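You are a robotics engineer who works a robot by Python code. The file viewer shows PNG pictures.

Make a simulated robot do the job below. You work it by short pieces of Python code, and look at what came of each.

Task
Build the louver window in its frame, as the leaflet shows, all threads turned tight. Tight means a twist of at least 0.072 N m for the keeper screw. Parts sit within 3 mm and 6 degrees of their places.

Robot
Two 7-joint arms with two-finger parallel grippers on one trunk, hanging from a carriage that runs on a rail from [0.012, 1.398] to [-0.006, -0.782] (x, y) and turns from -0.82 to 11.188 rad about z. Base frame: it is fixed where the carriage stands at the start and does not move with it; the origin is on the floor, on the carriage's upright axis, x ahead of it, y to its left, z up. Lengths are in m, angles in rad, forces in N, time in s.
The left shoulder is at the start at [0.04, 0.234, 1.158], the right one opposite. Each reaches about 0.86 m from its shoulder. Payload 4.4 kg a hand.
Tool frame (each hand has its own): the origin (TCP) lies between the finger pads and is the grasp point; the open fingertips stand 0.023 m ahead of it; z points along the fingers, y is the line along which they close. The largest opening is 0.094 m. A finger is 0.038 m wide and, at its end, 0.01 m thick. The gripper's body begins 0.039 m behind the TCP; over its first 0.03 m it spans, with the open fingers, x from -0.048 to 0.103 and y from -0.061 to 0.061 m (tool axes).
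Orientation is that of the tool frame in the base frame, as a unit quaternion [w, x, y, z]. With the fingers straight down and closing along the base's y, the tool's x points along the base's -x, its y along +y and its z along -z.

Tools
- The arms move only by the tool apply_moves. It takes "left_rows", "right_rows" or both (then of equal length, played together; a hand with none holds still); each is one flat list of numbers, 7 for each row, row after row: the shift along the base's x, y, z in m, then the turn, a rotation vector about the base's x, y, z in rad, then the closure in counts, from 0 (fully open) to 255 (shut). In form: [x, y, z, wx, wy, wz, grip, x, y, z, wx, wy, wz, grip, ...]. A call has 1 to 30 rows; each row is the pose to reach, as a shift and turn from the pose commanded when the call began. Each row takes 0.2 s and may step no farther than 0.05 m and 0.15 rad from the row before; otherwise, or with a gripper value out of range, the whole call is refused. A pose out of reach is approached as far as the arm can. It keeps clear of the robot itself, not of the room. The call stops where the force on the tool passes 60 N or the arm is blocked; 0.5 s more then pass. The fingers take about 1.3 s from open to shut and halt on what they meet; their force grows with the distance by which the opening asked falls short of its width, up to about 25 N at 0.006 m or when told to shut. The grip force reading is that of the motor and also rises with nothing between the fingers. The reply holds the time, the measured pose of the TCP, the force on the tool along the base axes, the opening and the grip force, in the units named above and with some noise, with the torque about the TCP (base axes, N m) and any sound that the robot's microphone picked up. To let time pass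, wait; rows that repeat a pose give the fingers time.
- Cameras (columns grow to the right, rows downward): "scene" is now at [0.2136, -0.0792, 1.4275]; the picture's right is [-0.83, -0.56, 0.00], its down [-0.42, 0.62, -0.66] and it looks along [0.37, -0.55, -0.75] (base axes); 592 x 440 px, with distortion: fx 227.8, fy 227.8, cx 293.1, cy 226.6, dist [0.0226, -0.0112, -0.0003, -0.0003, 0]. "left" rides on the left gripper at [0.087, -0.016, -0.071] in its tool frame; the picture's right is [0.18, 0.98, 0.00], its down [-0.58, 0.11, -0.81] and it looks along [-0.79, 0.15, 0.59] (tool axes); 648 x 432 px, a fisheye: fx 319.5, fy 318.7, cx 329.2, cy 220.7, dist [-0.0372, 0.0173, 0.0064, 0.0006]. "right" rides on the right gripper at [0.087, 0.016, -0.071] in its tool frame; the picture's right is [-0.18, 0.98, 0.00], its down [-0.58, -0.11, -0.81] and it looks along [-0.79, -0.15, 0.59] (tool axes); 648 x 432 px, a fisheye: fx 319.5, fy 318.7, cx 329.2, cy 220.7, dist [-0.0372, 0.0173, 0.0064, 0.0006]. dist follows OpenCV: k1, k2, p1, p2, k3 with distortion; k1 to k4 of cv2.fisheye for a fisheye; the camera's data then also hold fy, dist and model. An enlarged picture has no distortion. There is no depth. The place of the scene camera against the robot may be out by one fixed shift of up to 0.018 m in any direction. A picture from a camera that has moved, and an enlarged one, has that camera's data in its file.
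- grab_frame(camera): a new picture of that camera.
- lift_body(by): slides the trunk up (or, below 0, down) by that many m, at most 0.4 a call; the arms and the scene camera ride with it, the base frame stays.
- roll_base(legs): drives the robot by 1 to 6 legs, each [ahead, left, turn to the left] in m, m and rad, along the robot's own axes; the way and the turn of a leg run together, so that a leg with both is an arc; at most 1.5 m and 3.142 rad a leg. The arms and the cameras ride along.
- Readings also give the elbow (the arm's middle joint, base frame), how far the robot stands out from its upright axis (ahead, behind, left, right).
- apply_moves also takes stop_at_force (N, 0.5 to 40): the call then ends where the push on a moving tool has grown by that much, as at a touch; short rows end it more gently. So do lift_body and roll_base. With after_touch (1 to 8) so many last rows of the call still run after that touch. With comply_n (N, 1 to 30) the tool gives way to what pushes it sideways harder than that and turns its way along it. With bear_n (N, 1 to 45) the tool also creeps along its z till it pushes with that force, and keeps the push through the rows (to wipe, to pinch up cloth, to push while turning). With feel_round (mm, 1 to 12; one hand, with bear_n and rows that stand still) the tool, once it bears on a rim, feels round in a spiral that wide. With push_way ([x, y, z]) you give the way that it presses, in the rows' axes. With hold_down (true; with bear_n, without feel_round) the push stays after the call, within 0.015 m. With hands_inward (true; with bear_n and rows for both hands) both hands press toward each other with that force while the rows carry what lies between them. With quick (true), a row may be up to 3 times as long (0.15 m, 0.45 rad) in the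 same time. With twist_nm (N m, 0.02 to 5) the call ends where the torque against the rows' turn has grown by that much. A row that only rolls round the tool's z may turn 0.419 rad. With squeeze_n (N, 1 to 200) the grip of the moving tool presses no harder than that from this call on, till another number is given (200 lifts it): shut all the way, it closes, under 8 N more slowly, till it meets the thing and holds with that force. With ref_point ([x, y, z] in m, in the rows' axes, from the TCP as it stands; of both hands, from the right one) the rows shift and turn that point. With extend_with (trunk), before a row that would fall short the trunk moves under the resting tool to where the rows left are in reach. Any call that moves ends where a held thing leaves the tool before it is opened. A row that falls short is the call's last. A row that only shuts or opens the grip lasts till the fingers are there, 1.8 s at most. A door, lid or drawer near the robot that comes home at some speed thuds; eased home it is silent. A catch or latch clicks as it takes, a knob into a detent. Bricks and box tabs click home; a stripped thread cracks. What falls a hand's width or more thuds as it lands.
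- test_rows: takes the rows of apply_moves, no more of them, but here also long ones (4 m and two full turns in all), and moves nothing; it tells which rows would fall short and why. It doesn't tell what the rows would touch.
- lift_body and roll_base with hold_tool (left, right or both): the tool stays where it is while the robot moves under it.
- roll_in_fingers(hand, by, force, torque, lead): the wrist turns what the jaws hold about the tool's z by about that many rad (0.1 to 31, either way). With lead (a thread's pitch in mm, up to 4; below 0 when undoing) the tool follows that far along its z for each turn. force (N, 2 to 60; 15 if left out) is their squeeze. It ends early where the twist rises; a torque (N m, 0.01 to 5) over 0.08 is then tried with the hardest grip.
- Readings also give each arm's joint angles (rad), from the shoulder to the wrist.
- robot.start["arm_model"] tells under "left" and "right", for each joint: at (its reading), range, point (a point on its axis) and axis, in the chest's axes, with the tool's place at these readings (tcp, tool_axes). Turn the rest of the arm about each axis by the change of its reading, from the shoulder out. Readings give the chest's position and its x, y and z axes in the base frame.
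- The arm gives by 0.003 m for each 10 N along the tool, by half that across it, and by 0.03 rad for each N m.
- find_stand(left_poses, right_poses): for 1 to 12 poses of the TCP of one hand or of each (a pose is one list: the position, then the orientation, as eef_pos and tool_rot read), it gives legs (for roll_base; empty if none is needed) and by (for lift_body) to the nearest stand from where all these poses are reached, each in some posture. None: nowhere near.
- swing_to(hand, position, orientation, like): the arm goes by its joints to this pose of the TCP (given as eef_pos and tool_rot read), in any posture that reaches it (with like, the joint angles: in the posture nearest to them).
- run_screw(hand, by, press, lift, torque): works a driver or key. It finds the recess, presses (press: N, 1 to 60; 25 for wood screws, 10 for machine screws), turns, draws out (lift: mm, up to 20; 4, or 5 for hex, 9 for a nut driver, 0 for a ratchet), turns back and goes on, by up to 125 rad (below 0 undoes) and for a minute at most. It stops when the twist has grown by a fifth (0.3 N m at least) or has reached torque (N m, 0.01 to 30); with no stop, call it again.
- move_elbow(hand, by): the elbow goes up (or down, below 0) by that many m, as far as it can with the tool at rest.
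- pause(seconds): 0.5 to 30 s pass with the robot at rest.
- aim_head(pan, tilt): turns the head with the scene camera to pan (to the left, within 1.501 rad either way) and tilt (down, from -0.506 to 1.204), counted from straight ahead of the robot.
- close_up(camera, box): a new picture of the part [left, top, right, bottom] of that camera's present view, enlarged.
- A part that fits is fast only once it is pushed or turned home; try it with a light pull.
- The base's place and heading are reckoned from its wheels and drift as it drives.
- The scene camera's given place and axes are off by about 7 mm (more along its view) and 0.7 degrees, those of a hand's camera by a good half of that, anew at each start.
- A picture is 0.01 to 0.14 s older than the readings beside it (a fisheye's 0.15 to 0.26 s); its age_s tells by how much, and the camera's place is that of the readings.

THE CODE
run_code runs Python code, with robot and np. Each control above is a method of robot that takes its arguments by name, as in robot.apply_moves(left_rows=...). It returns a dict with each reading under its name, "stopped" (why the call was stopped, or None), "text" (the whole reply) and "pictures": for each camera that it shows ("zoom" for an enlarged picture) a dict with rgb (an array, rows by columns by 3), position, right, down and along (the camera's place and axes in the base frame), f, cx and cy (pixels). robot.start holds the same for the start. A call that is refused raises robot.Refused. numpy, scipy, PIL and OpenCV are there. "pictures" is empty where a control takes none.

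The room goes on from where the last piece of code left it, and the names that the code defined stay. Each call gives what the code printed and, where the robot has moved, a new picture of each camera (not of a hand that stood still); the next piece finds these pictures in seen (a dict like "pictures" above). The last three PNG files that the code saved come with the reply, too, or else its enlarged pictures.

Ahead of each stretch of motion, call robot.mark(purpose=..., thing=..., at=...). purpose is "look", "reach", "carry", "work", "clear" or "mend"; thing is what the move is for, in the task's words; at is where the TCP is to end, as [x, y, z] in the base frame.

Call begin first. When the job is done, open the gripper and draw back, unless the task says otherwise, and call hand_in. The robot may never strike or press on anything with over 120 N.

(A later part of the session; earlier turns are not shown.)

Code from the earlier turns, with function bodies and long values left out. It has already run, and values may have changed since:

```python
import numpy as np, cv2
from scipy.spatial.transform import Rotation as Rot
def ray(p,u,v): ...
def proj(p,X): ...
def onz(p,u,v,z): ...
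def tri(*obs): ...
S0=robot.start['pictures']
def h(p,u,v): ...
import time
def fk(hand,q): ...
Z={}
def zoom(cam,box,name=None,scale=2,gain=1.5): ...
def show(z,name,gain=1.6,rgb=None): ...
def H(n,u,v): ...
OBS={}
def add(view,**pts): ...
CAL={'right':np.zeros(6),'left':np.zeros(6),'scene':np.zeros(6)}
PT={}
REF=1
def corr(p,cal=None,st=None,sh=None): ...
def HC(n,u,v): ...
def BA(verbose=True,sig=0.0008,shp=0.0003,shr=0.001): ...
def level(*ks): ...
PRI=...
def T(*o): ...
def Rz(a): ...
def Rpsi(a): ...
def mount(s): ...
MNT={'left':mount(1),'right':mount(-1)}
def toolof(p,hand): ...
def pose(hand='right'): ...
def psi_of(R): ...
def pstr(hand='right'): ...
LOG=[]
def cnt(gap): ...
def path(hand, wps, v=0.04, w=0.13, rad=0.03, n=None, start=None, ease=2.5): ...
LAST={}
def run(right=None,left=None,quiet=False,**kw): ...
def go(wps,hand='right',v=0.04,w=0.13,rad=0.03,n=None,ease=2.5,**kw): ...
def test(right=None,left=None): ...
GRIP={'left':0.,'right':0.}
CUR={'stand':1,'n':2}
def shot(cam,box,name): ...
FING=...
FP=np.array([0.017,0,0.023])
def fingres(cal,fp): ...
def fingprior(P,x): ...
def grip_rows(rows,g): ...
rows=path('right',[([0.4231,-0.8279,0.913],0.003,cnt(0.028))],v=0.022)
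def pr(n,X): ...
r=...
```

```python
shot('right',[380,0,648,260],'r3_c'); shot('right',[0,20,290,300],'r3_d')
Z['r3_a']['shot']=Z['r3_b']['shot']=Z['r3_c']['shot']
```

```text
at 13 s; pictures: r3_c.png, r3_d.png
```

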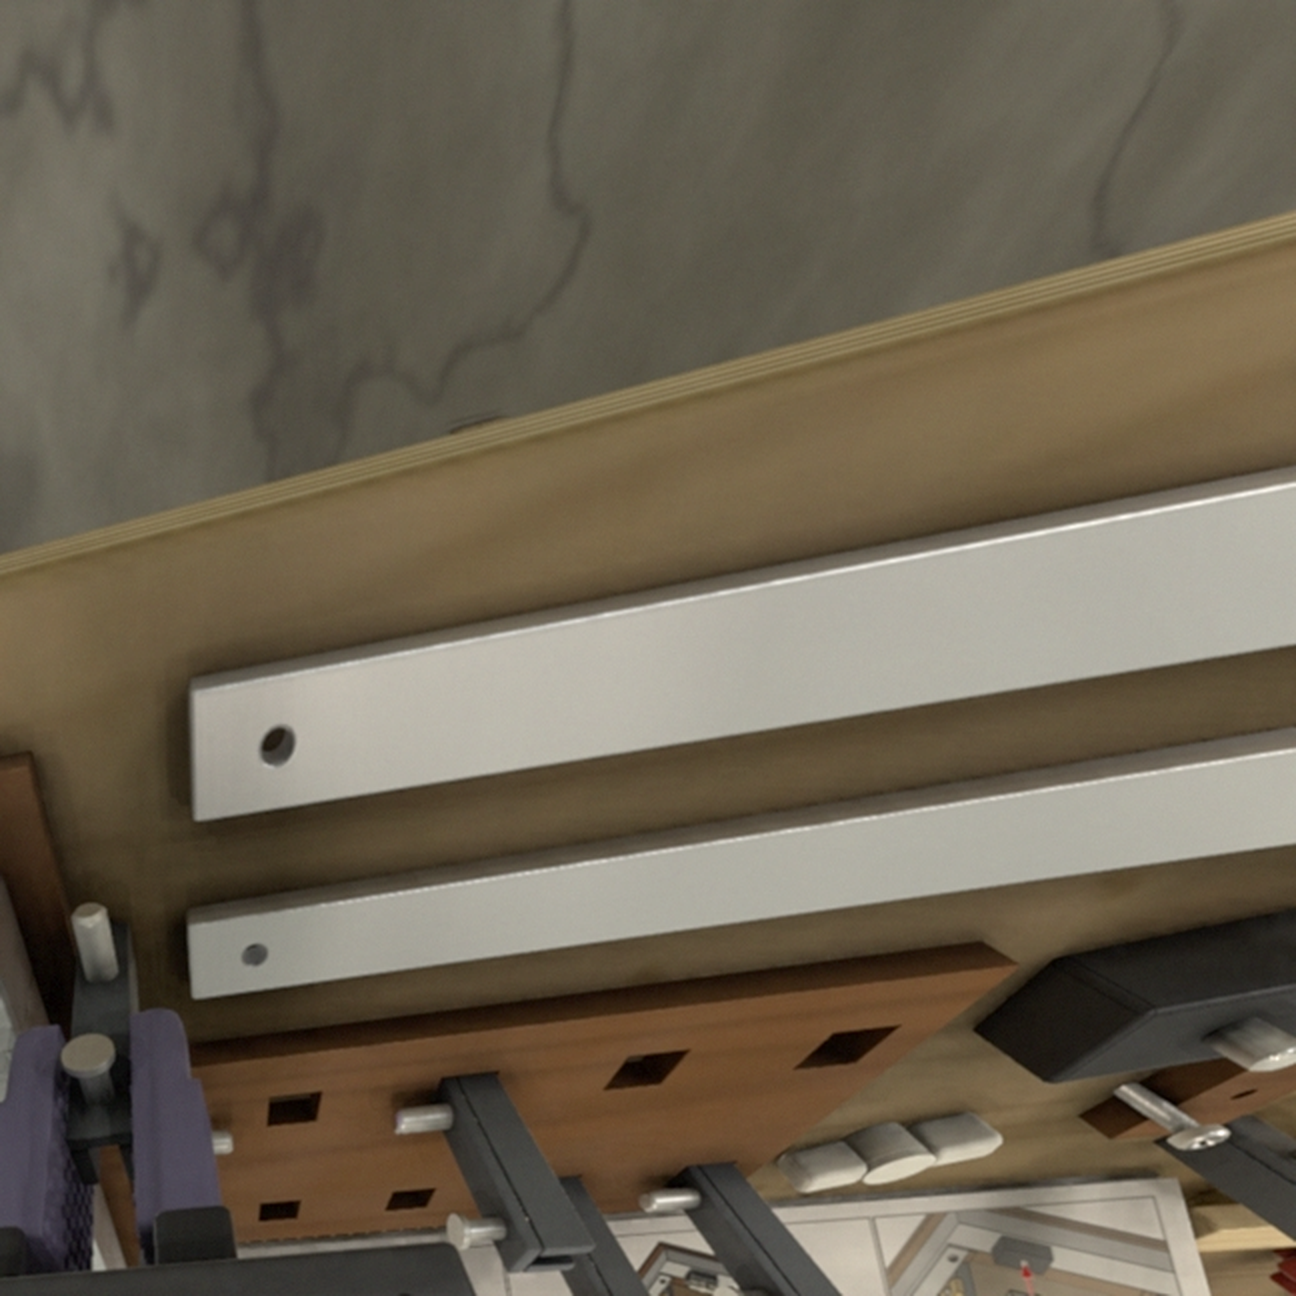

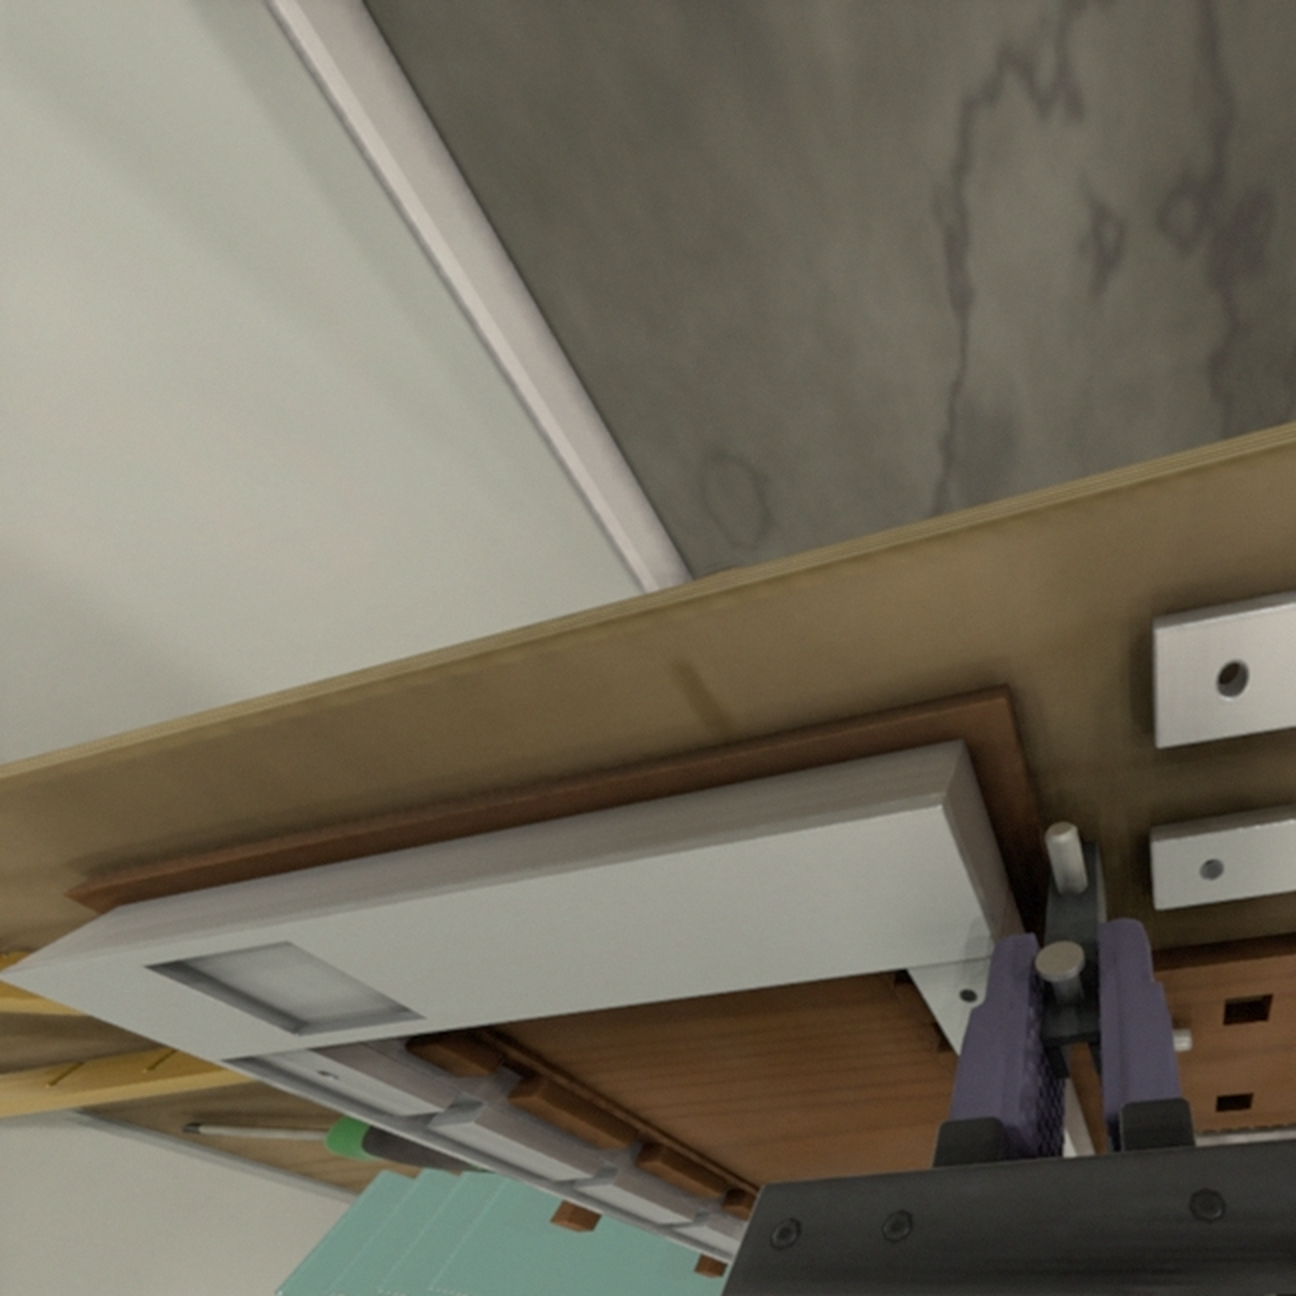

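```python
add('r3_b',HLn=(278,1139),SAr=(1155,687),FrNL=(183,461),N4nr=(1200,1153))
add('r3_c',SBr=(277,745),SAr=(255,955),N4nr=(269,1098),N4nl=(322,1092),N4fl=(317,1120),N4fr=(266,1126),N2nr=(630,1056),N2nl=(690,1050),N2fl=(662,1083),N2fr=(605,1089),N1nr=(835,1033),N1nl=(901,1025),N1fl=(858,1061),N1fr=(795,1068),
    F4nr=(261,1204),F4nl=(301,1200),F4fl=(297,1218),F4fr=(258,1222),F3nr=(394,1192),F3nl=(436,1188),F3fl=(425,1206),F3fr=(385,1210),Rnl=(1018,964),K1=(1243,1094))
add('r3_d',Pnr=(144,966),Pnl=(290,942),Pfl=(427,1018),Pfr=(296,1034),HRn=(328,1074),HLn=(968,995),FrNL=(943,805),SBr=(1232,679),SAr=(1211,868),N4nr=(1224,1000),N4nl=(1273,994))
FING+=[('r3_b',(514,916),-1,0.0135),('r3_b',(747,880),1,0.0135)]
def truetool(p,hand='right'):
    q=corr(p); cal=CAL[hand]
    Rc=np.array([q['right'],q['down'],q['along']]).T
    Rm=MNT[hand][1]@Rot.from_rotvec(cal[3:]).as_matrix(); tm=MNT[hand][0]+MNT[hand][1]@cal[:3]
    Rt=Rc@Rm.T; return q['position']-Rt@tm,Rt
t=time.time(); sd=BA(shp=0.0015,shr=0.003); print(time.time()-t,fingprior(None,CAL['right']),FP)
for v in ('r0_a','r1_c','r2_a','r3_b'):
    p,R=truetool(Z[v]); p2,R2=toolof(Z[v],'right'); print(v,p,psi_of(R),R[:,2],'| rep',p2,psi_of(R2),R2[:,2])
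for k in PT:
    if k[0] in 'HLJCS' or k[:2]=='Fr': print(k,PT[k],sd[k]*1000)
```

```text
right [  0.7458   0.4023  -1.2389 -13.3091   0.144    0.0891] +- [0.4477 1.2392 1.5293 2.6246 2.6307 1.8524]
left [ 2.0234 -0.1961 -0.337  -4.2902  4.0348  6.4306] +- [1.9978 1.8739 1.9089 3.9092 3.6964 3.6021]
scene [ 2.6213  0.7249 17.9647 -1.763   7.4417  6.9523] +- [2.3814 1.9323 3.0832 2.6968 3.6842 3.4189]
{0: array([ 0.909 ,  0.4995, -0.264 ])}
left1 [ 0.4856 -0.049  -0.0841 -1.0246  0.9685  1.4583]
right0 [-0.553   0.177  -0.5368 -2.4861 -0.4216 -1.2127]
right1 [ 0.3358  1.0013  0.9446  1.3196  0.5224 -0.8033]
right_0.3356_-0.8134_1.0480_0.1645_0.9864 [ 0.753  -1.4528  0.927   0.5474 -1.3139 -0.4036]
right_0.3358_-0.8096_0.9812_0.1787_0.9839 [-1.1949  0.4853 -1.2089 -2.3335  0.0214  1.2342]
scene0 [-0.6632  0.0569 -0.1739 -0.6897 -0.6896  0.2987]
scene1 [ 0.7072 -0.0455  0.4018  0.578   1.1499  0.119 ]
l1_a rms 0.11 {}
l1_b rms 0.12 {}
l1_c rms 0.23 {}
r0_a rms 0.27 {'N1nr': 0.69}
r0_b rms 0.54 {'HRn': 1.02, 'FrNL': 0.67}
r1_c rms 0.29 {'JLi': 0.68}
r1_far rms 0.27 {}
r1_jamb rms 0.33 {'N4nr': 0.96, 'N4nl': 0.66}
r1_n rms 0.24 {}
r2_a rms 0.22 {}
r2_b rms 0.36 {'N1nr': 0.98}
r2_c rms 0.26 {}
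r3_b rms 0.18 {}
r3_c rms 0.18 {}
r3_d rms 0.22 {}
s0_a rms 0.28 {}
s0_b rms 0.23 {}
s1_clips rms 0.50 {'N1fl': 0.65, 'N1nr': 0.62, 'C1head': 0.61, 'C1pin': 1.68}
s1_frame rms 0.43 {'Pfl': 0.78, 'Pfr': 0.64, 'Pnr': 0.83}
s1_j rms 0.48 {'L1ni': 0.64, 'L1fi': 0.74, 'L2fi': 0.71}
s1_scr rms 0.49 {'Sc1': 1.05, 'Sc2': 0.69, 'Sc3': 0.84, 'N1nr': 0.66}
10.916431188583374 [-0.0825  0.3182  0.0727  0.2128  0.3145  0.0739  0.6199 -0.342  -0.3755
  0.6291 -0.9981  0.0192 -0.3798  0.3133  0.0562 -0.8481  0.2659  0.1135
 -0.4389  0.7848  0.0317] [0.0157 0.0008 0.023 ]
r0_a [ 0.2854 -0.4131  1.1211] 0.0008220003863172924 [ 0.0018 -0.0005 -1.    ] | rep [ 0.2846 -0.4131  1.1204] 0.0007183031357551823 [-0.0004  0.0012 -1.    ]
r1_c [ 0.4273 -0.9388  1.1211] 0.43517006397123853 [-0.0001 -0.0003 -1.    ] | rep [ 0.4261 -0.9395  1.121 ] 0.4342763387189415 [ 0.0011  0.0003 -1.    ]
r2_a [ 0.423  -0.827   0.9754] 0.019748070834466995 [ 0.0016 -0.0016 -1.    ] | rep [ 0.4231 -0.8276  0.9772] 0.02057746297374386 [ 0.0023 -0.0006 -1.    ]
r3_b [ 0.422  -0.8264  0.9114] 0.005440064373024752 [-0.0001 -0.0033 -1.    ] | rep [ 0.4227 -0.8253  0.91  ] 0.0061368442225838895 [-0.0026 -0.0039 -1.    ]
FrFR [ 0.7242 -1.1248  0.8809] [3.0957 2.4191 1.8043]
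FrNL [ 0.3786 -0.8461  0.8808] [1.8424 0.9362 1.7819]
FrNR [ 0.3756 -1.1208  0.8809] [2.0776 2.118  1.7998]
HLf [ 0.6898 -0.8645  0.8761] [2.6678 1.3621 1.8235]
HLn [ 0.4339 -0.8621  0.8761] [1.8331 0.9612 1.8013]
HRf [ 0.6873 -1.1098  0.8761] [2.8616 2.2831 1.8248]
HRn [ 0.4311 -1.1066  0.876 ] [2.0435 2.0462 1.8151]
Hd [ 0.552  -0.5464  0.8548] [2.1886 2.0742 2.0339]
SAl [ 0.4263 -0.532   0.8484] [2.0025 2.1086 1.9597]
SAr [ 0.4234 -0.7876  0.8484] [1.8433 0.9862 1.9574]
SBl [ 0.3868 -0.5291  0.8483] [2.0284 2.1399 1.979 ]
SBr [ 0.3782 -0.7846  0.8483] [1.8521 0.9875 1.9639]
Sc1 [ 0.5349 -0.483   0.8649] [2.1986 2.4127 1.9164]
Sc2 [ 0.5051 -0.4461  0.8649] [2.1811 2.6099 1.9219]
Sc3 [ 0.4425 -0.4376  0.8649] [2.1172 2.6437 1.9232]
Sc4 [ 0.409  -0.4874  0.8649] [2.046  2.3543 1.925 ]
C1head [ 0.4021 -0.8271  0.9028] [1.8256 0.9346 1.7362]
C1pin [ 0.3978 -0.827   0.8606] [1.8497 0.9453 1.9912]
JLi [ 0.4181 -0.851   0.878 ] [1.8378 0.9516 1.8457]
JLo [ 0.4169 -0.8467  0.8808] [1.8342 0.9461 1.8266]
L1fi [ 0.4701 -0.875   0.8771] [1.9237 1.0443 2.0871]
L1fo [ 0.4703 -0.8518  0.8774] [1.8877 0.9826 1.8638]
L1ni [ 0.4604 -0.8754  0.877 ] [1.8653 1.0019 1.8346]
L2fi [ 0.5339 -0.8759  0.877 ] [2.0762 1.1097 2.0885]
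L2ni [ 0.524  -0.8759  0.8772] [2.0413 1.0944 2.0607]
L3fi [ 0.5968 -0.8764  0.8778] [2.2972 1.1989 2.0798]
L3ni [ 0.5881 -0.8764  0.8776] [2.2651 1.1863 2.0886]
L4fi [ 0.6606 -0.8774  0.8773] [2.5931 1.316  2.1218]
L4ni [ 0.6516 -0.8775  0.8774] [2.5489 1.299  2.1168]
at 13 s; pictures: none, as the robot has not moved
```

```python
print('leaf BR',T(('s1_frame',198,482),('l1_c',437,582),('r1_jamb',556,962),('s1_j',359,392)))
z=shot('scene',[205,140,305,290],'s2_leaf'); 
```

```text
leaf BR (array([ 0.5916, -0.8261,  0.8445]), array([1.16, 0.56, 0.73, 0.13]))
at 13 s; pictures: s2_leaf.png
```

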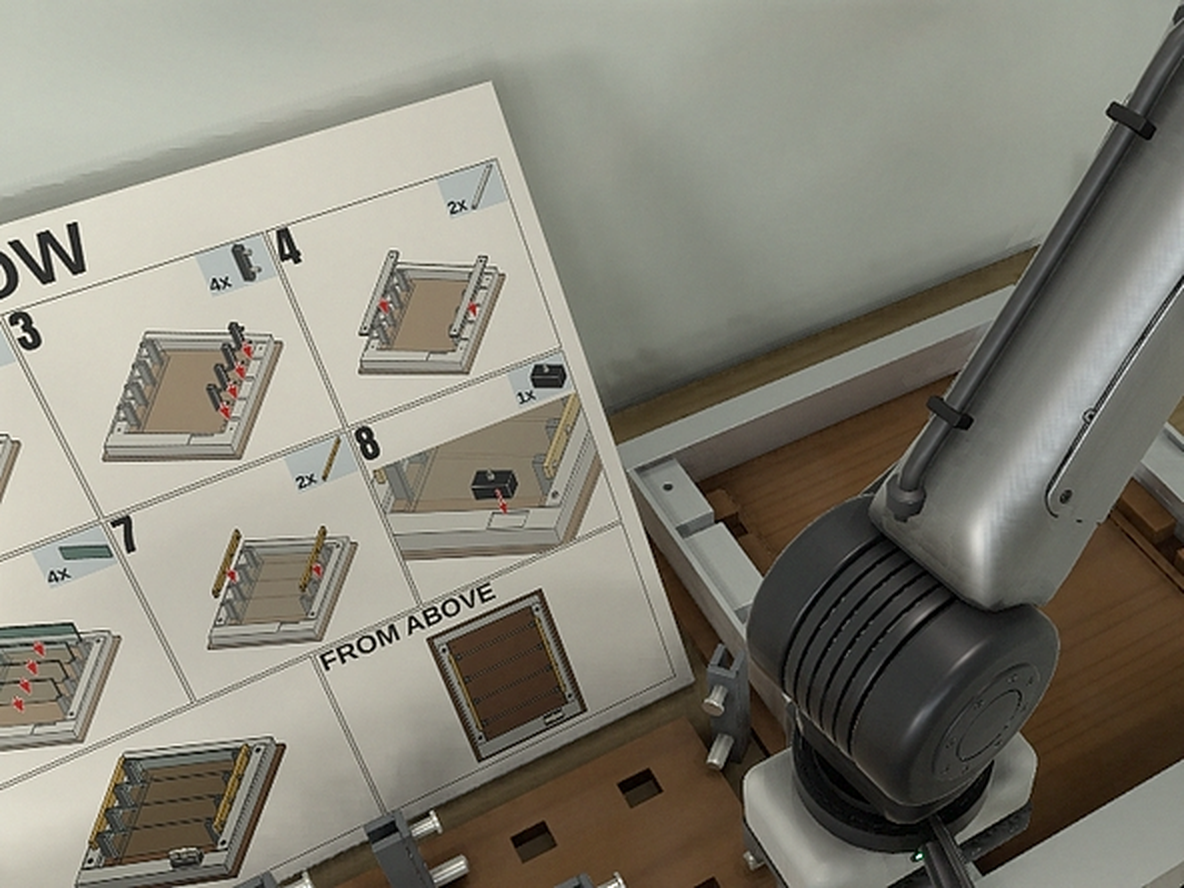

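```python
Z['s2_leaf']['shot']='scene1'
zb=dict(S0['scene']); zb.update(cam='scene',stand=0,shot='scene0',scale=1); Z['s0_raw']=zb
print('leaf TR',T(('s2_leaf',492,81),('s0_b',98,2))) 
print('leaf TR',T(('s2_leaf',492,81),('s0_raw',285.5,96)))
print('wall line',onz(*HC('s2_leaf',610,412),0.841),onz(*HC('s2_leaf',1035,245),0.841))
print('frame FL',onz(*HC('s1_frame',110,208),0.881))
print('side wall',onz(*HC('s1_bars',1018,612),0.841),onz(*HC('s1_bars',478,217),0.841))
for n,a in dict(g1=((214,426),(757,931)),g1t=((277,268),(668,1011)),g2=((284,391),(677,911)),g2t=((349,236),(573,988)),g3=((353,357),(592,891)),g3t=((420,203),(470,964)),g4=((416,324),(503,869)),g4t=((493,168),(358,942)),dtip=((610,403),(277,652)),dneck=((413,459),(591,783)),dhole=((201,491),(824,910)),b1=((372,648),(735,675)),b2=((410,738),(757,569))).items():
    print(n,T(('s1_bars',*a[0]),('r1_far',*a[1])))
```

```text
leaf TR (array([ 0.7356, -0.8283,  1.0978]), array([8.21, 8.21]))
leaf TR (array([ 0.7425, -0.8293,  1.1026]), array([0.61, 0.61]))
wall line [ 0.7929 -0.8763  0.841 ] [ 0.7881 -1.1955  0.841 ]
frame FL [ 0.7274 -0.8539  0.881 ]
side wall [ 0.3425 -1.3806  0.841 ] [ 0.584  -1.3875  0.841 ]
g1 (array([ 0.5579, -1.2149,  0.8338]), array([0.01, 0.01]))
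g1t (array([ 0.5517, -1.2061,  0.9223]), array([0.21, 0.21]))
g2 (array([ 0.5562, -1.2494,  0.8357]), array([0.14, 0.14]))
g2t (array([ 0.5521, -1.243 ,  0.9195]), array([0.1, 0.1]))
g3 (array([ 0.5538, -1.2827,  0.8392]), array([0.08, 0.08]))
g3t (array([ 0.5543, -1.2834,  0.9151]), array([0.01, 0.01]))
g4 (array([ 0.5585, -1.3274,  0.8307]), array([0.11, 0.11]))
g4t (array([ 0.5487, -1.3111,  0.9233]), array([0.02, 0.02]))
dtip (array([ 0.4865, -1.3503,  0.836 ]), array([0.18, 0.18]))
dneck (array([ 0.4888, -1.2284,  0.8705]), array([0.03, 0.03]))
dhole (array([ 0.5165, -1.1534,  0.8716]), array([0.38, 0.38]))
b1 (array([ 0.4435, -1.1657,  0.8546]), array([0.01, 0.01]))
b2 (array([ 0.4094, -1.1414,  0.862 ]), array([0.62, 0.62]))
at 13 s; pictures: none, as the robot has not moved
```

```python
# commanded pose, kept as a chain; OFF = landmark frame minus chain
CMD={'right':[np.array([0.423,-0.8283,0.9108]),Rot.from_rotvec([0.002,0.001,0]).inv().as_matrix()@Rpsi(0.004)],'left':[np.array([0.33,-0.17,1.12]),Rpsi(0.435)]}
print(CMD['right'][1][:,2])
OFF={'right':np.array([-0.0005,0.0012,0.0004]),'left':np.zeros(3)}
def est(hand='right'): return CMD[hand][0]+OFF[hand],CMD[hand][1]
_path=path
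def path(hand,wps,v=0.04,w=0.13,rad=0.03,n=None,start=None,ease=2.5): return _path(hand,wps,v,w,rad,n,start or est(hand),ease)
def run(right=None,left=None,quiet=False,**kw):
    a={}
    if right is not None: a['right_rows']=[float(x) for x in np.ravel(right)]
    if left is not None: a['left_rows']=[float(x) for x in np.ravel(left)]
    r=robot.apply_moves(**a,**kw); LAST['r']=r
    for hnd,rows in (('right',right),('left',left)):
        if rows is None: continue
        l=np.ravel(rows)[-7:]; GRIP[hnd]=float(l[6])
        CMD[hnd]=[CMD[hnd][0]+l[:3],Rot.from_rotvec(l[3:6]).as_matrix()@CMD[hnd][1]]
        p,R=pose(hnd); e,Re=est(hnd)
        if r['stopped'] or 'bear_n' in kw or 'comply_n' in kw:
            print('aim was',e); CMD[hnd]=[p-OFF[hnd],Re]; e=p
        print(hnd,'est',e,'psi %.4f'%psi_of(Re),'| rep-est',(p-e)*1000,Rot.from_matrix(R@Re.T).as_rotvec()*1000,'\n   F',r[hnd+'_force'],'T',r[hnd+'_ft_torque'],'gap',r[hnd+'_finger_gap'],r[hnd+'_gripper_force'],'q',r[hnd+'_joint angles'])
        LOG.append((hnd,r[hnd+'_eef_pos'],r[hnd+'_tool_rot'],(p,R),r[hnd+'_joint angles'],(CMD[hnd][0].copy(),CMD[hnd][1].copy())))
    known=('time_s','left_','right_','trunk travel','robot x','stands out','chest','head pan','left joints allow','right joints allow')
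    ex=[l for l in r['text'].split('\n') if not l.startswith(known)]
    if ex or r['stopped']: print('>>',r['stopped'],ex)
    return r
def shot(cam,box,name,scale=1.6):
    z=zoom(cam,box,name,scale=scale); z['stand']=CUR['stand']
    z['shot']=cam+'_'+'_'.join('%.4f'%x for x in np.r_[z['position'],z['right'][:2]])
    if cam in CMD: z['cmd']=(CMD[cam][0].copy(),CMD[cam][1].copy())
    return z
YAW=-0.0098
robot.mark(purpose='carry',thing='blade clip',at=[0.529,-0.884,0.962])
rows=path('right',[([0.4225,-0.827,0.995],-0.15),([0.529,-0.884,0.995],-np.pi/2+0.15),([0.529,-0.884,0.962],-np.pi/2+YAW)],v=0.03)
print(len(rows),robot.test_rows(right_rows=list(map(float,rows.ravel())))['text'])
```

```text
[ 0.001 -0.002 -1.   ]
16 every row is in reach
at 13 s; pictures: scene
```

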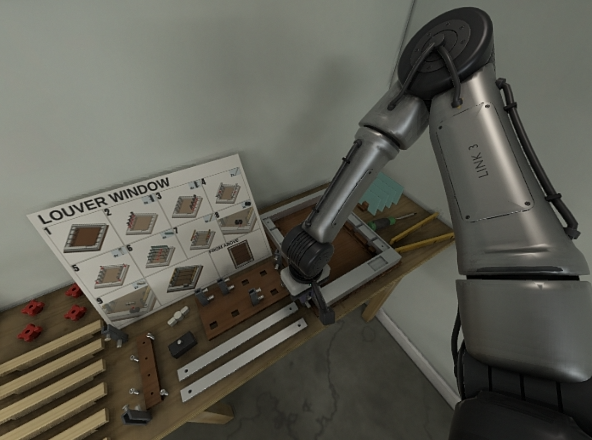

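```python
robot.mark(purpose='carry',thing='blade clip',at=[0.529,-0.884,0.962])
r=run(rows)
shot('right',[235,10,415,190],'r4_a',2); shot('right',[330,0,648,260],'r4_b',2); shot('right',[0,0,310,280],'r4_c',2)
```

```text
right est [ 0.529 -0.884  0.962] psi -1.5806 | rep-est [-1.1068 -1.6098 -1.0348] [ 4.4714 -2.818  -0.6424] 
   F [0.5, 0.1, -0.1] T [0.04, -0.04, -0.03] gap 0.0135 24.6 q [-0.541, 2.306, -0.003, 2.112, 1.913, -0.735, 2.616]
at 17 s; pictures: scene, right, r4_a.png, r4_b.png, r4_c.png
```

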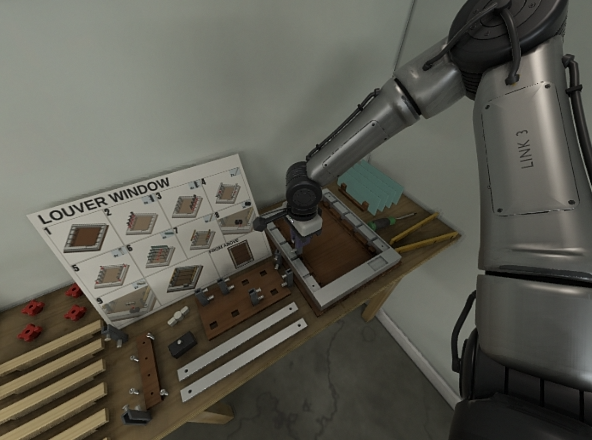

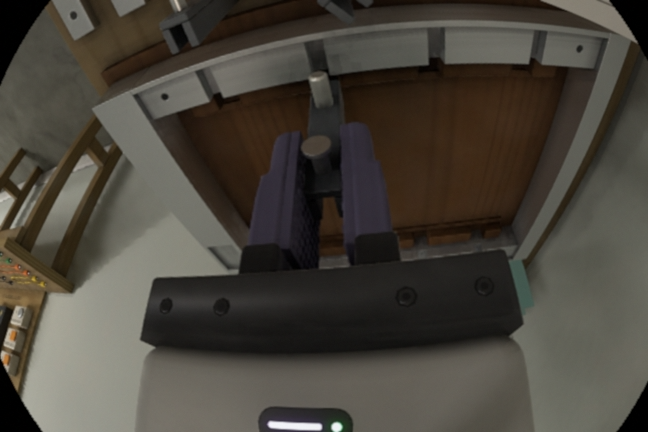

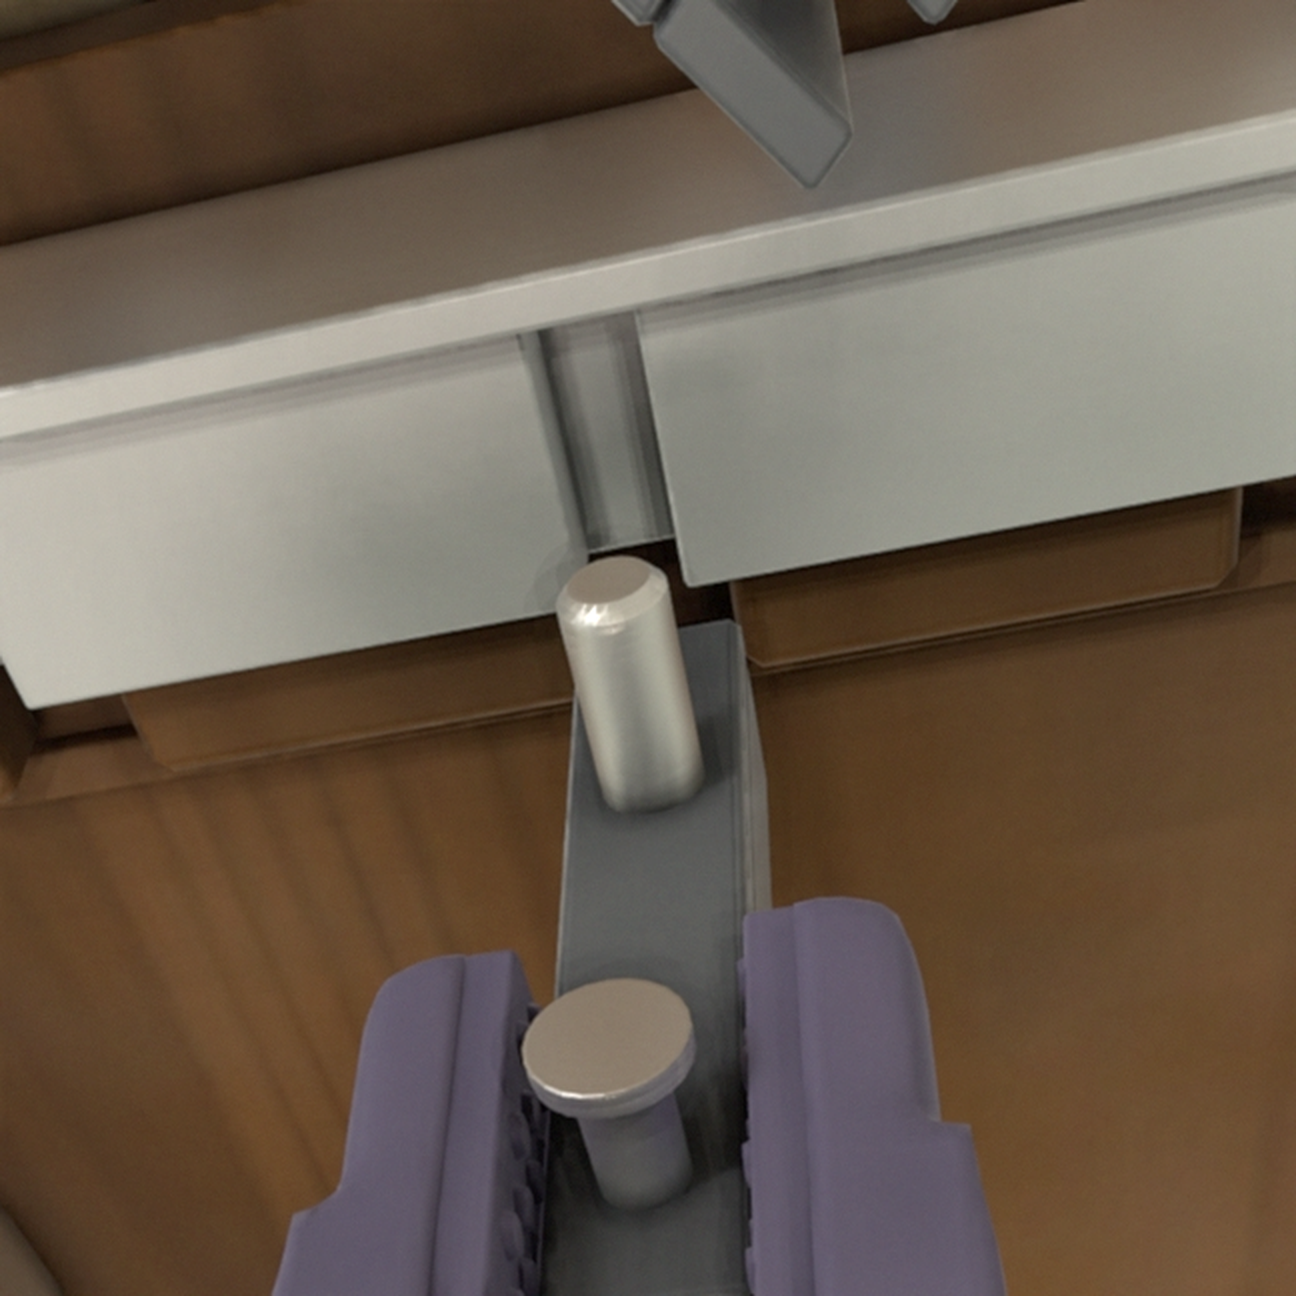

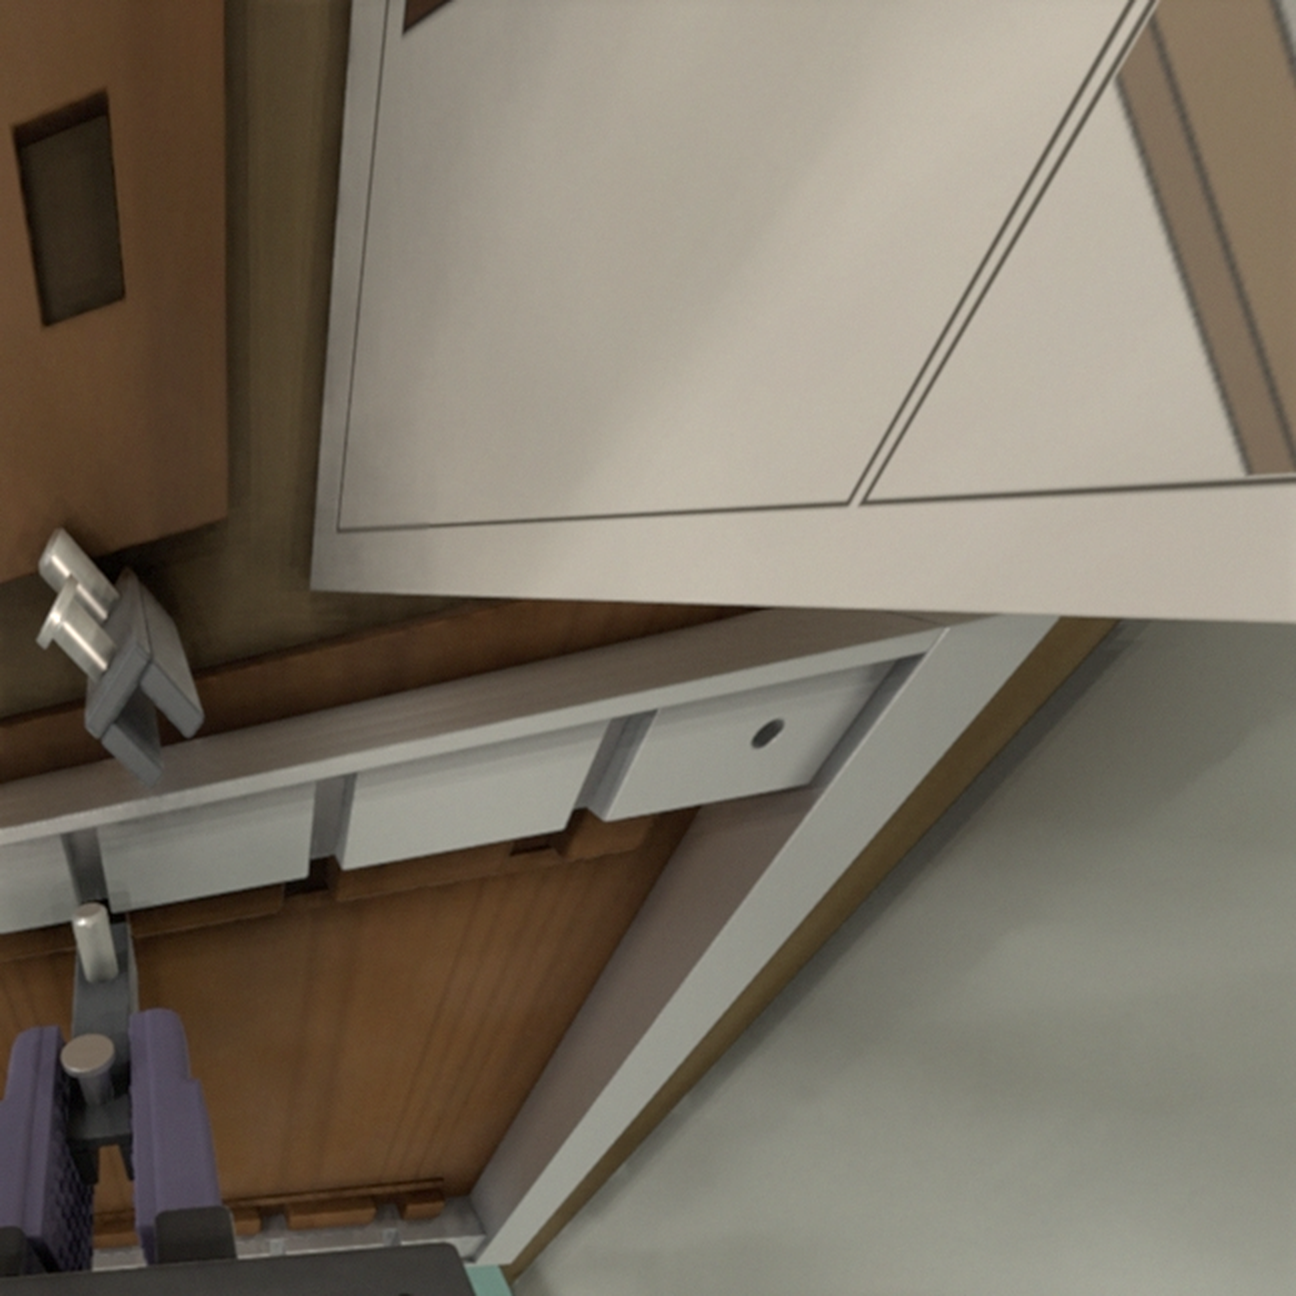

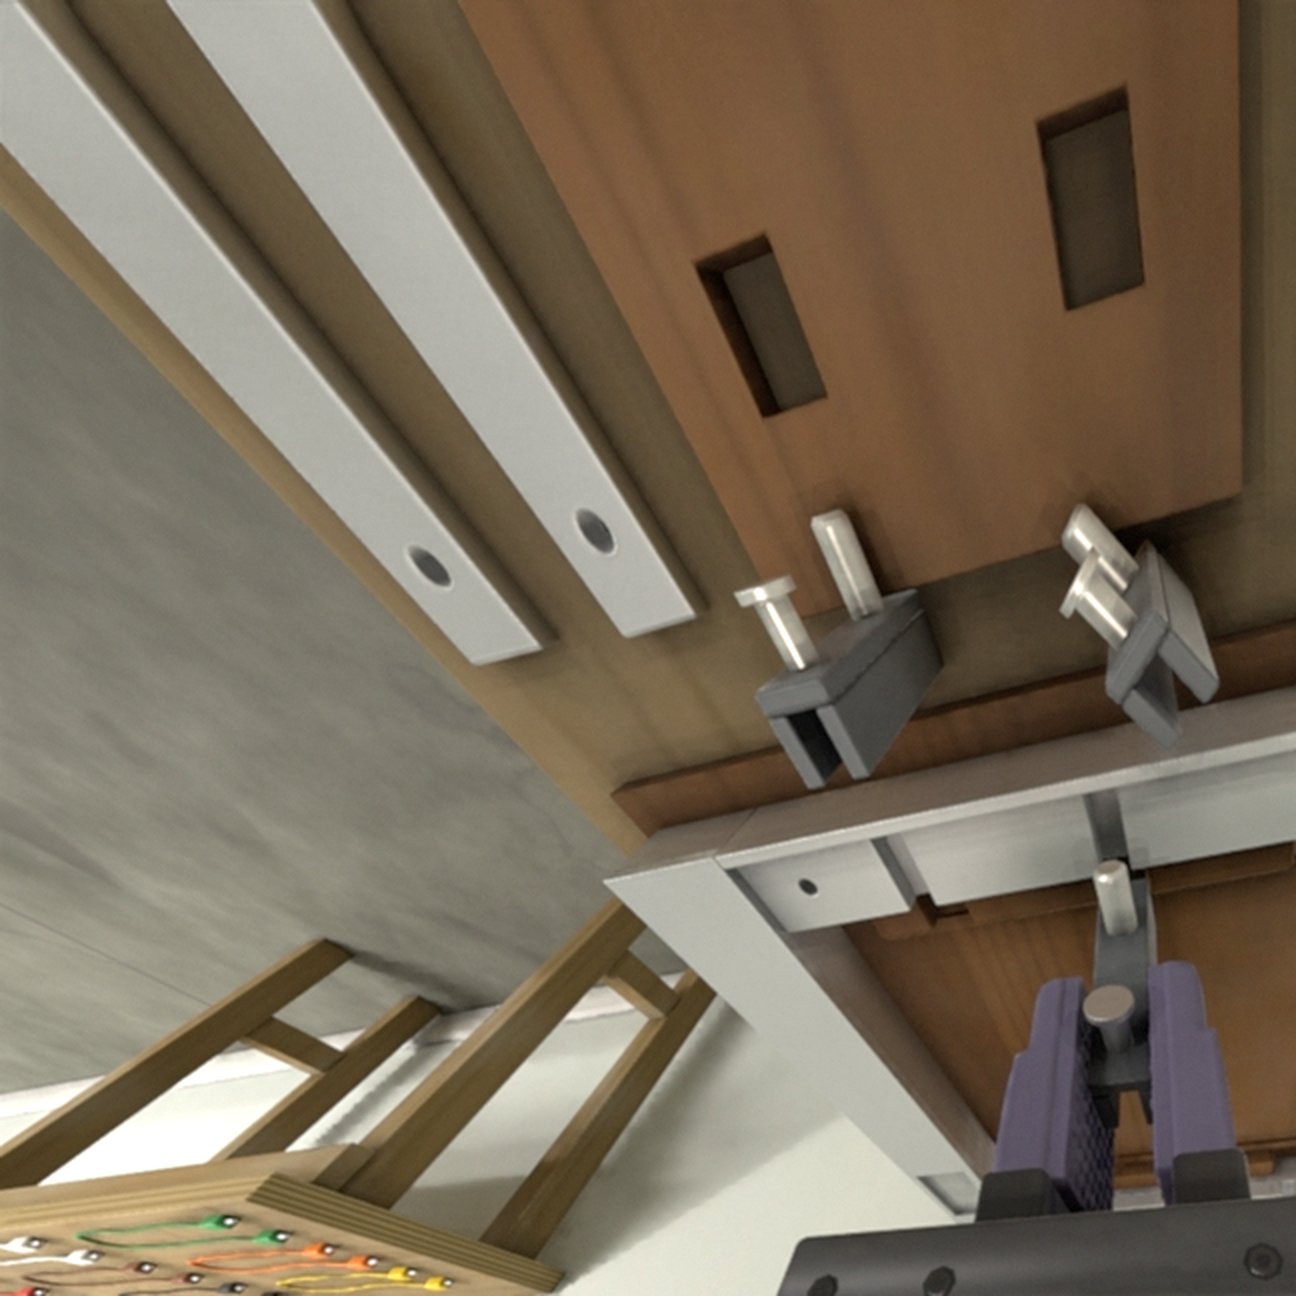

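```python
add('r4_a',L2fi=(689,586),L1fi=(31,709))
add('r4_b',F4nl=(12,127),F4fl=(106,90),F4fr=(126,299),F4nr=(44,326),HLf=(767,733),L3ni=(308,877),L3fi=(343,870),L4ni=(564,830),L4fi=(606,821))
add('r4_c',N4nl=(695,263),N4fl=(766,232),N4fr=(828,398),N4nr=(763,418),F4nl=(1036,122),F4fl=(1126,84),F4fr=(1145,285),F4nr=(1067,311),SBr=(430,567),SAr=(595,531),HLn=(808,886),FrNL=(607,882),JLo=(716,855),L1ni=(910,910),L1fi=(935,906))
del OBS[('s1_clips','C1pin')]
CM={Z['r1_c']['shot']:('r1_c',np.array([0.4261,-0.9395,1.121])),Z['r2_a']['shot']:('r2_a',np.array([0.423,-0.828,0.975])),Z['r3_b']['shot']:('r3_b',np.array([0.423,-0.8283,0.9108])),Z['r4_a']['shot']:('r4_a',Z['r4_a']['cmd'][0])}
def cmdprior(P,x):
    obs=[(v,k) for (v,k) in OBS if k in P]; views=sorted({v for v,k in obs}); shots=sorted({Z[v]['shot'] for v in views}); ns=len({Z[v]['stand'] for v in views}-{REF}); i2=18+3*ns
    d=[]
    for s,(v,c) in CM.items():
        q=corr(Z[v],x[:6],np.zeros(3),x[i2+6*shots.index(s):][:6]); Rc=np.array([q['right'],q['down'],q['along']]).T
        Rt=Rc@(MNT['right'][1]@Rot.from_rotvec(x[3:6]).as_matrix()).T
        d.append(q['position']-Rt@(MNT['right'][0]+MNT['right'][1]@x[:3])-c)
    d=np.array(d); return ((d-d.mean(0))/0.0006).ravel()
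PRI.append(cmdprior); PRI.append(level('HLn','L1ni','L1fi','L2ni','L2fi','L3ni','L3fi','L4ni','L4fi'))
t=time.time(); sd=BA(shp=0.0015,shr=0.003); print(time.time()-t,FP)
for s,(v,c) in CM.items():
    p,R=truetool(Z[v]); p2,R2=toolof(Z[v],'right'); print(v,p,'%.4f'%psi_of(R),R[:,2],'| -cmd',(p-c)*1000,'| -rep',(p-p2)*1000,'%.4f'%psi_of(R2),R2[:,2])
for k in PT:
    if k[0] in 'HLJC' or k[:2]=='Fr': print(k,PT[k],sd[k]*1000)
```

```text
right [  0.4952  -0.9469  -3.1931 -12.6105  -1.8564   0.8874] +- [0.3459 0.801  0.7498 2.1076 2.4165 1.6898]
left [ 2.5647 -1.0006 -1.2148 -3.1653  2.6382  8.0529] +- [1.8173 1.7161 1.678  3.7713 3.5376 3.6282]
scene [ 3.1151  1.5394 16.5739 -2.3671 10.1354  8.0076] +- [2.0778 1.7544 2.1566 2.5432 3.4668 3.2438]
{0: array([ 1.5179,  0.7005, -0.9554])}
left1 [ 0.6013 -0.2476 -0.2991 -0.7715  0.6479  1.7406]
right0 [-0.5358  0.1393 -0.5209 -2.3507 -0.491  -1.2846]
right1 [0.5284 0.6602 0.4835 1.4386 0.3831 0.2219]
right_0.3356_-0.8134_1.0480_0.1645_0.9864 [ 0.1582 -1.6381  0.9667  0.717  -1.8213 -0.0153]
right_0.3358_-0.8096_0.9812_0.1787_0.9839 [-1.8963  0.3666 -1.1238 -1.266  -0.3862  1.556 ]
right_0.5446_-0.7991_1.0324_0.9808_-0.1950 [ 0.937  -0.4939 -1.3126 -0.7271 -0.0438 -0.1604]
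scene0 [-0.6816  0.0633 -0.1292 -0.367  -0.6678  0.1809]
scene1 [ 0.734  -0.0393  0.3444  0.2193  1.2751  0.2942]
l1_a rms 0.11 {}
l1_b rms 0.11 {}
l1_c rms 0.33 {'F4fr': 0.61}
r0_a rms 0.27 {'N1nr': 0.67}
r0_b rms 0.54 {'HRn': 1.04, 'FrNL': 0.66}
r1_c rms 0.30 {'JLi': 0.69}
r1_far rms 0.28 {}
r1_jamb rms 0.41 {'N4nr': 0.89, 'N4nl': 0.65, 'F4nl': 0.62}
r1_n rms 0.28 {}
r2_a rms 0.23 {}
r2_b rms 0.36 {'N1nr': 0.99}
r2_c rms 0.26 {}
r3_b rms 0.17 {}
r3_c rms 0.19 {}
r3_d rms 0.23 {}
r4_a rms 0.31 {}
r4_b rms 0.08 {}
r4_c rms 0.25 {'FrNL': 0.67}
s0_a rms 0.28 {}
s0_b rms 0.25 {}
s1_clips rms 0.40 {'N1fl': 0.66, 'N1nr': 0.63, 'C1head': 0.67}
s1_frame rms 0.47 {'Pfl': 0.74, 'Pfr': 0.7, 'Pnr': 0.82}
s1_j rms 0.45 {}
s1_scr rms 0.49 {'Sc1': 1.04, 'Sc2': 0.68, 'Sc3': 0.83, 'N1nr': 0.67}
18.609431743621826 [0.0182 0.0008 0.023 ]
r1_c [ 0.4266 -0.9388  1.1211] 0.4345 [-0.0004  0.0003 -1.    ] | -cmd [0.5488 0.7357 0.1173] | -rep [0.5142 0.7228 0.1158] 0.4343 [ 0.0011  0.0003 -1.    ]
r2_a [ 0.4228 -0.8277  0.9753] 0.0191 [ 0.0015 -0.0015 -1.    ] | -cmd [-0.1647  0.3359  0.2547] | -rep [-0.2416 -0.0149 -1.9587] 0.0206 [ 0.0023 -0.0006 -1.    ]
r3_b [ 0.4218 -0.8271  0.9111] 0.0049 [-0.0011 -0.0031 -1.    ] | -cmd [-1.2173  1.1671  0.323 ] | -rep [-0.9319 -1.7917  1.0852] 0.0061 [-0.0026 -0.0039 -1.    ]
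r4_a [ 0.5291 -0.8845  0.9614] -1.5812 [ 0.0025  0.0038 -1.    ] | -cmd [-0.4416  0.6801 -0.1827] | -rep [1.1652 1.0899 0.4522] -1.5812 [ 0.0028  0.0045 -1.    ]
FrFR [ 0.7208 -1.1267  0.8806] [1.5749 1.4309 1.2546]
FrNL [ 0.376  -0.8469  0.8803] [0.9162 0.8136 1.2132]
FrNR [ 0.3722 -1.1219  0.8806] [1.0838 1.1913 1.2479]
HLf [ 0.6865 -0.866   0.8759] [1.15   1.0956 1.2399]
HLn [ 0.431  -0.8628  0.876 ] [0.8661 0.8051 1.2072]
HRf [ 0.6838 -1.1114  0.8759] [1.4291 1.3435 1.2439]
HRn [ 0.4277 -1.1076  0.8757] [1.0463 1.1489 1.236 ]
Hd [ 0.5503 -0.5471  0.8542] [1.3101 1.3464 1.4051]
C1head [ 0.3995 -0.8278  0.9023] [0.9244 0.811  1.2728]
C1pin [ 0.395  -0.8277  0.86  ] [0.9354 0.8229 1.4158]
JLi [ 0.4154 -0.8518  0.8775] [0.9044 0.8145 1.2968]
JLo [ 0.4143 -0.8474  0.88  ] [0.8889 0.8081 1.2166]
L1fi [ 0.4674 -0.8762  0.8763] [0.8691 0.8297 1.2292]
L1fo [ 0.4677 -0.8528  0.8768] [0.9314 0.8275 1.3079]
L1ni [ 0.458  -0.8763  0.876 ] [0.8585 0.8187 1.2144]
L2fi [ 0.5315 -0.8771  0.8761] [0.8625 0.8723 1.2293]
L2ni [ 0.5218 -0.877   0.876 ] [0.9239 0.892  1.2407]
L3fi [ 0.5951 -0.8779  0.8762] [0.9304 0.9491 1.237 ]
L3ni [ 0.5859 -0.8779  0.8762] [0.9152 0.9358 1.2379]
L4fi [ 0.6592 -0.8788  0.876 ] [1.0688 1.0461 1.2357]
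L4ni [ 0.6497 -0.879   0.876 ] [1.0428 1.0296 1.2355]
at 17 s; pictures: none, as the robot has not moved
```

```python
cs=[T(('r2_a',605,827),('r1_c',420,664))[0],T(('r2_a',765,806),('r1_c',499,688))[0],T(('r2_a',569,672),('r1_c',472,553))[0],T(('r2_a',742,650),('r1_c',562,572))[0]]
print(np.array(cs)); zt=np.mean([c[2] for c in cs])
P4=np.array([onz(*HC('r2_a',*uv),zt) for uv in [(605,827),(765,806),(569,672),(742,650)]]); print(P4,P4.mean(0))
bot=T(('r2_a',724,232),('r1_c',440,372),('r3_b',741,582)); print('bottom',bot)
p3,R3=truetool(Z['r3_b']); p4,R4=truetool(Z['r4_a'])
for n,X in (('top c',P4.mean(0)),('head',PT['C1head']),('pin',PT['C1pin']),('bot',bot[0])):
    t=R3.T@(X-p3); print(n,'in tool',t*1000,'r3 px',pr('r3_b',X),'r4 px',pr('r4_a',p4+R4@t),'world now',p4+R4@t)
print('block corners', T(('r4_a',761,665),('r1_n',172,1130)), T(('r4_a',175,770),('r1_n',372,568)),T(('r4_a',1219,586),('r1_jamb',340,930)))
print('base top',T(('r2_c',1050,628),('r3_d',1003,698),('r4_c',613,797)))
print('notch 2 edges at lip', onz(*HC('r4_a',518,336),0.876), onz(*HC('r4_a',635,312),0.876),onz(*HC('r4_a',689,586),0.876))
print('notch floor',T(('r4_a',676,538),('r1_n',336,1180)))
```

```text
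[[ 0.4262 -0.8348  0.9141]
 [ 0.4269 -0.8211  0.9131]
 [ 0.4123 -0.835   0.9128]
 [ 0.4118 -0.8213  0.9134]]
[[ 0.4265 -0.835   0.9134]
 [ 0.4268 -0.8211  0.9134]
 [ 0.4119 -0.8349  0.9134]
 [ 0.4123 -0.8211  0.9134]] [ 0.4194 -0.828   0.9134]
bottom (array([ 0.4111, -0.8211,  0.8386]), array([0.38, 0.78, 0.81]))
top c in tool [ 2.4112 -0.8875 -2.2305] r3 px [ 659.5852 1363.23  ] r4 px [ 659.9074 1389.9027] world now [ 0.5282 -0.8821  0.9637]
head in tool [22.2525 -0.512   8.8217] r3 px [ 599.6547 1000.9723] r4 px [ 600.9366 1033.4466] world now [ 0.5288 -0.8622  0.9527]
pin in tool [26.7007 -0.3042 51.1654] r3 px [604.2631 538.2669] r4 px [605.4712 578.1514] world now [ 0.5292 -0.8576  0.9104]
bot in tool [10.5665  6.3135 72.5472] r3 px [732.1386 577.4742] r4 px [731.2988 616.7308] world now [ 0.5357 -0.8737  0.8889]
block corners (array([ 0.5354, -0.8952,  0.8596]), array([0.11, 0.11])) (array([ 0.472 , -0.8933,  0.8615]), array([0.22, 0.22])) (array([ 0.5806, -0.8941,  0.8628]), array([0.17, 0.17]))
base top (array([ 0.3702, -0.8354,  0.8486]), array([0.47, 0.42, 0.28]))
notch 2 edges at lip [ 0.5219 -0.8544  0.876 ] [ 0.5315 -0.8546  0.876 ] [ 0.5314 -0.8772  0.876 ]
notch floor (array([ 0.5308, -0.8769,  0.8686]), array([0.65, 0.65]))
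at 17 s; pictures: none, as the robot has not moved
```

```python
def fix(view,hand='right'):
    p,R=truetool(Z[view],hand); OFF[hand]=p-Z[view]['cmd'][0]; print('OFF',OFF[hand]*1000); return p,R
fix('r4_a')
robot.mark(purpose='carry',thing='blade clip',at=[0.5266,-0.8889,0.9238])
rows=path('right',[([0.5266,-0.8889,0.955],),([0.5266,-0.8889,0.9238],)],v=0.005,rad=0.002,ease=1.5)
r=run(rows,stop_at_force=4)
z=shot('right',[235,10,415,190],'r5_a')
```

```text
OFF [-0.4416  0.6801 -0.1827]
aim was [ 0.5266 -0.8889  0.9238]
right est [ 0.5259 -0.8887  0.9465] psi -1.5806 | rep-est [0. 0. 0.] [ 2.8716 -3.5435  2.4483] 
   F [-0.3, 0.2, -0.2] T [-0.04, -0.03, -0.04] gap 0.0135 25.0 q [-0.571, 2.3, -0.016, 2.115, 1.874, -0.702, 2.635]
>> stopped in row 6 (right hand): the force on the tool changed by as much as was asked; the commanded pose now lies on the row's line, as far along as the tool got ["stopped in row 6 (right hand): the force on the tool changed by as much as was asked; the commanded pose now lies on the row's line, as far along as the tool got"]
at 19 s; pictures: scene, right, r5_a.png
```

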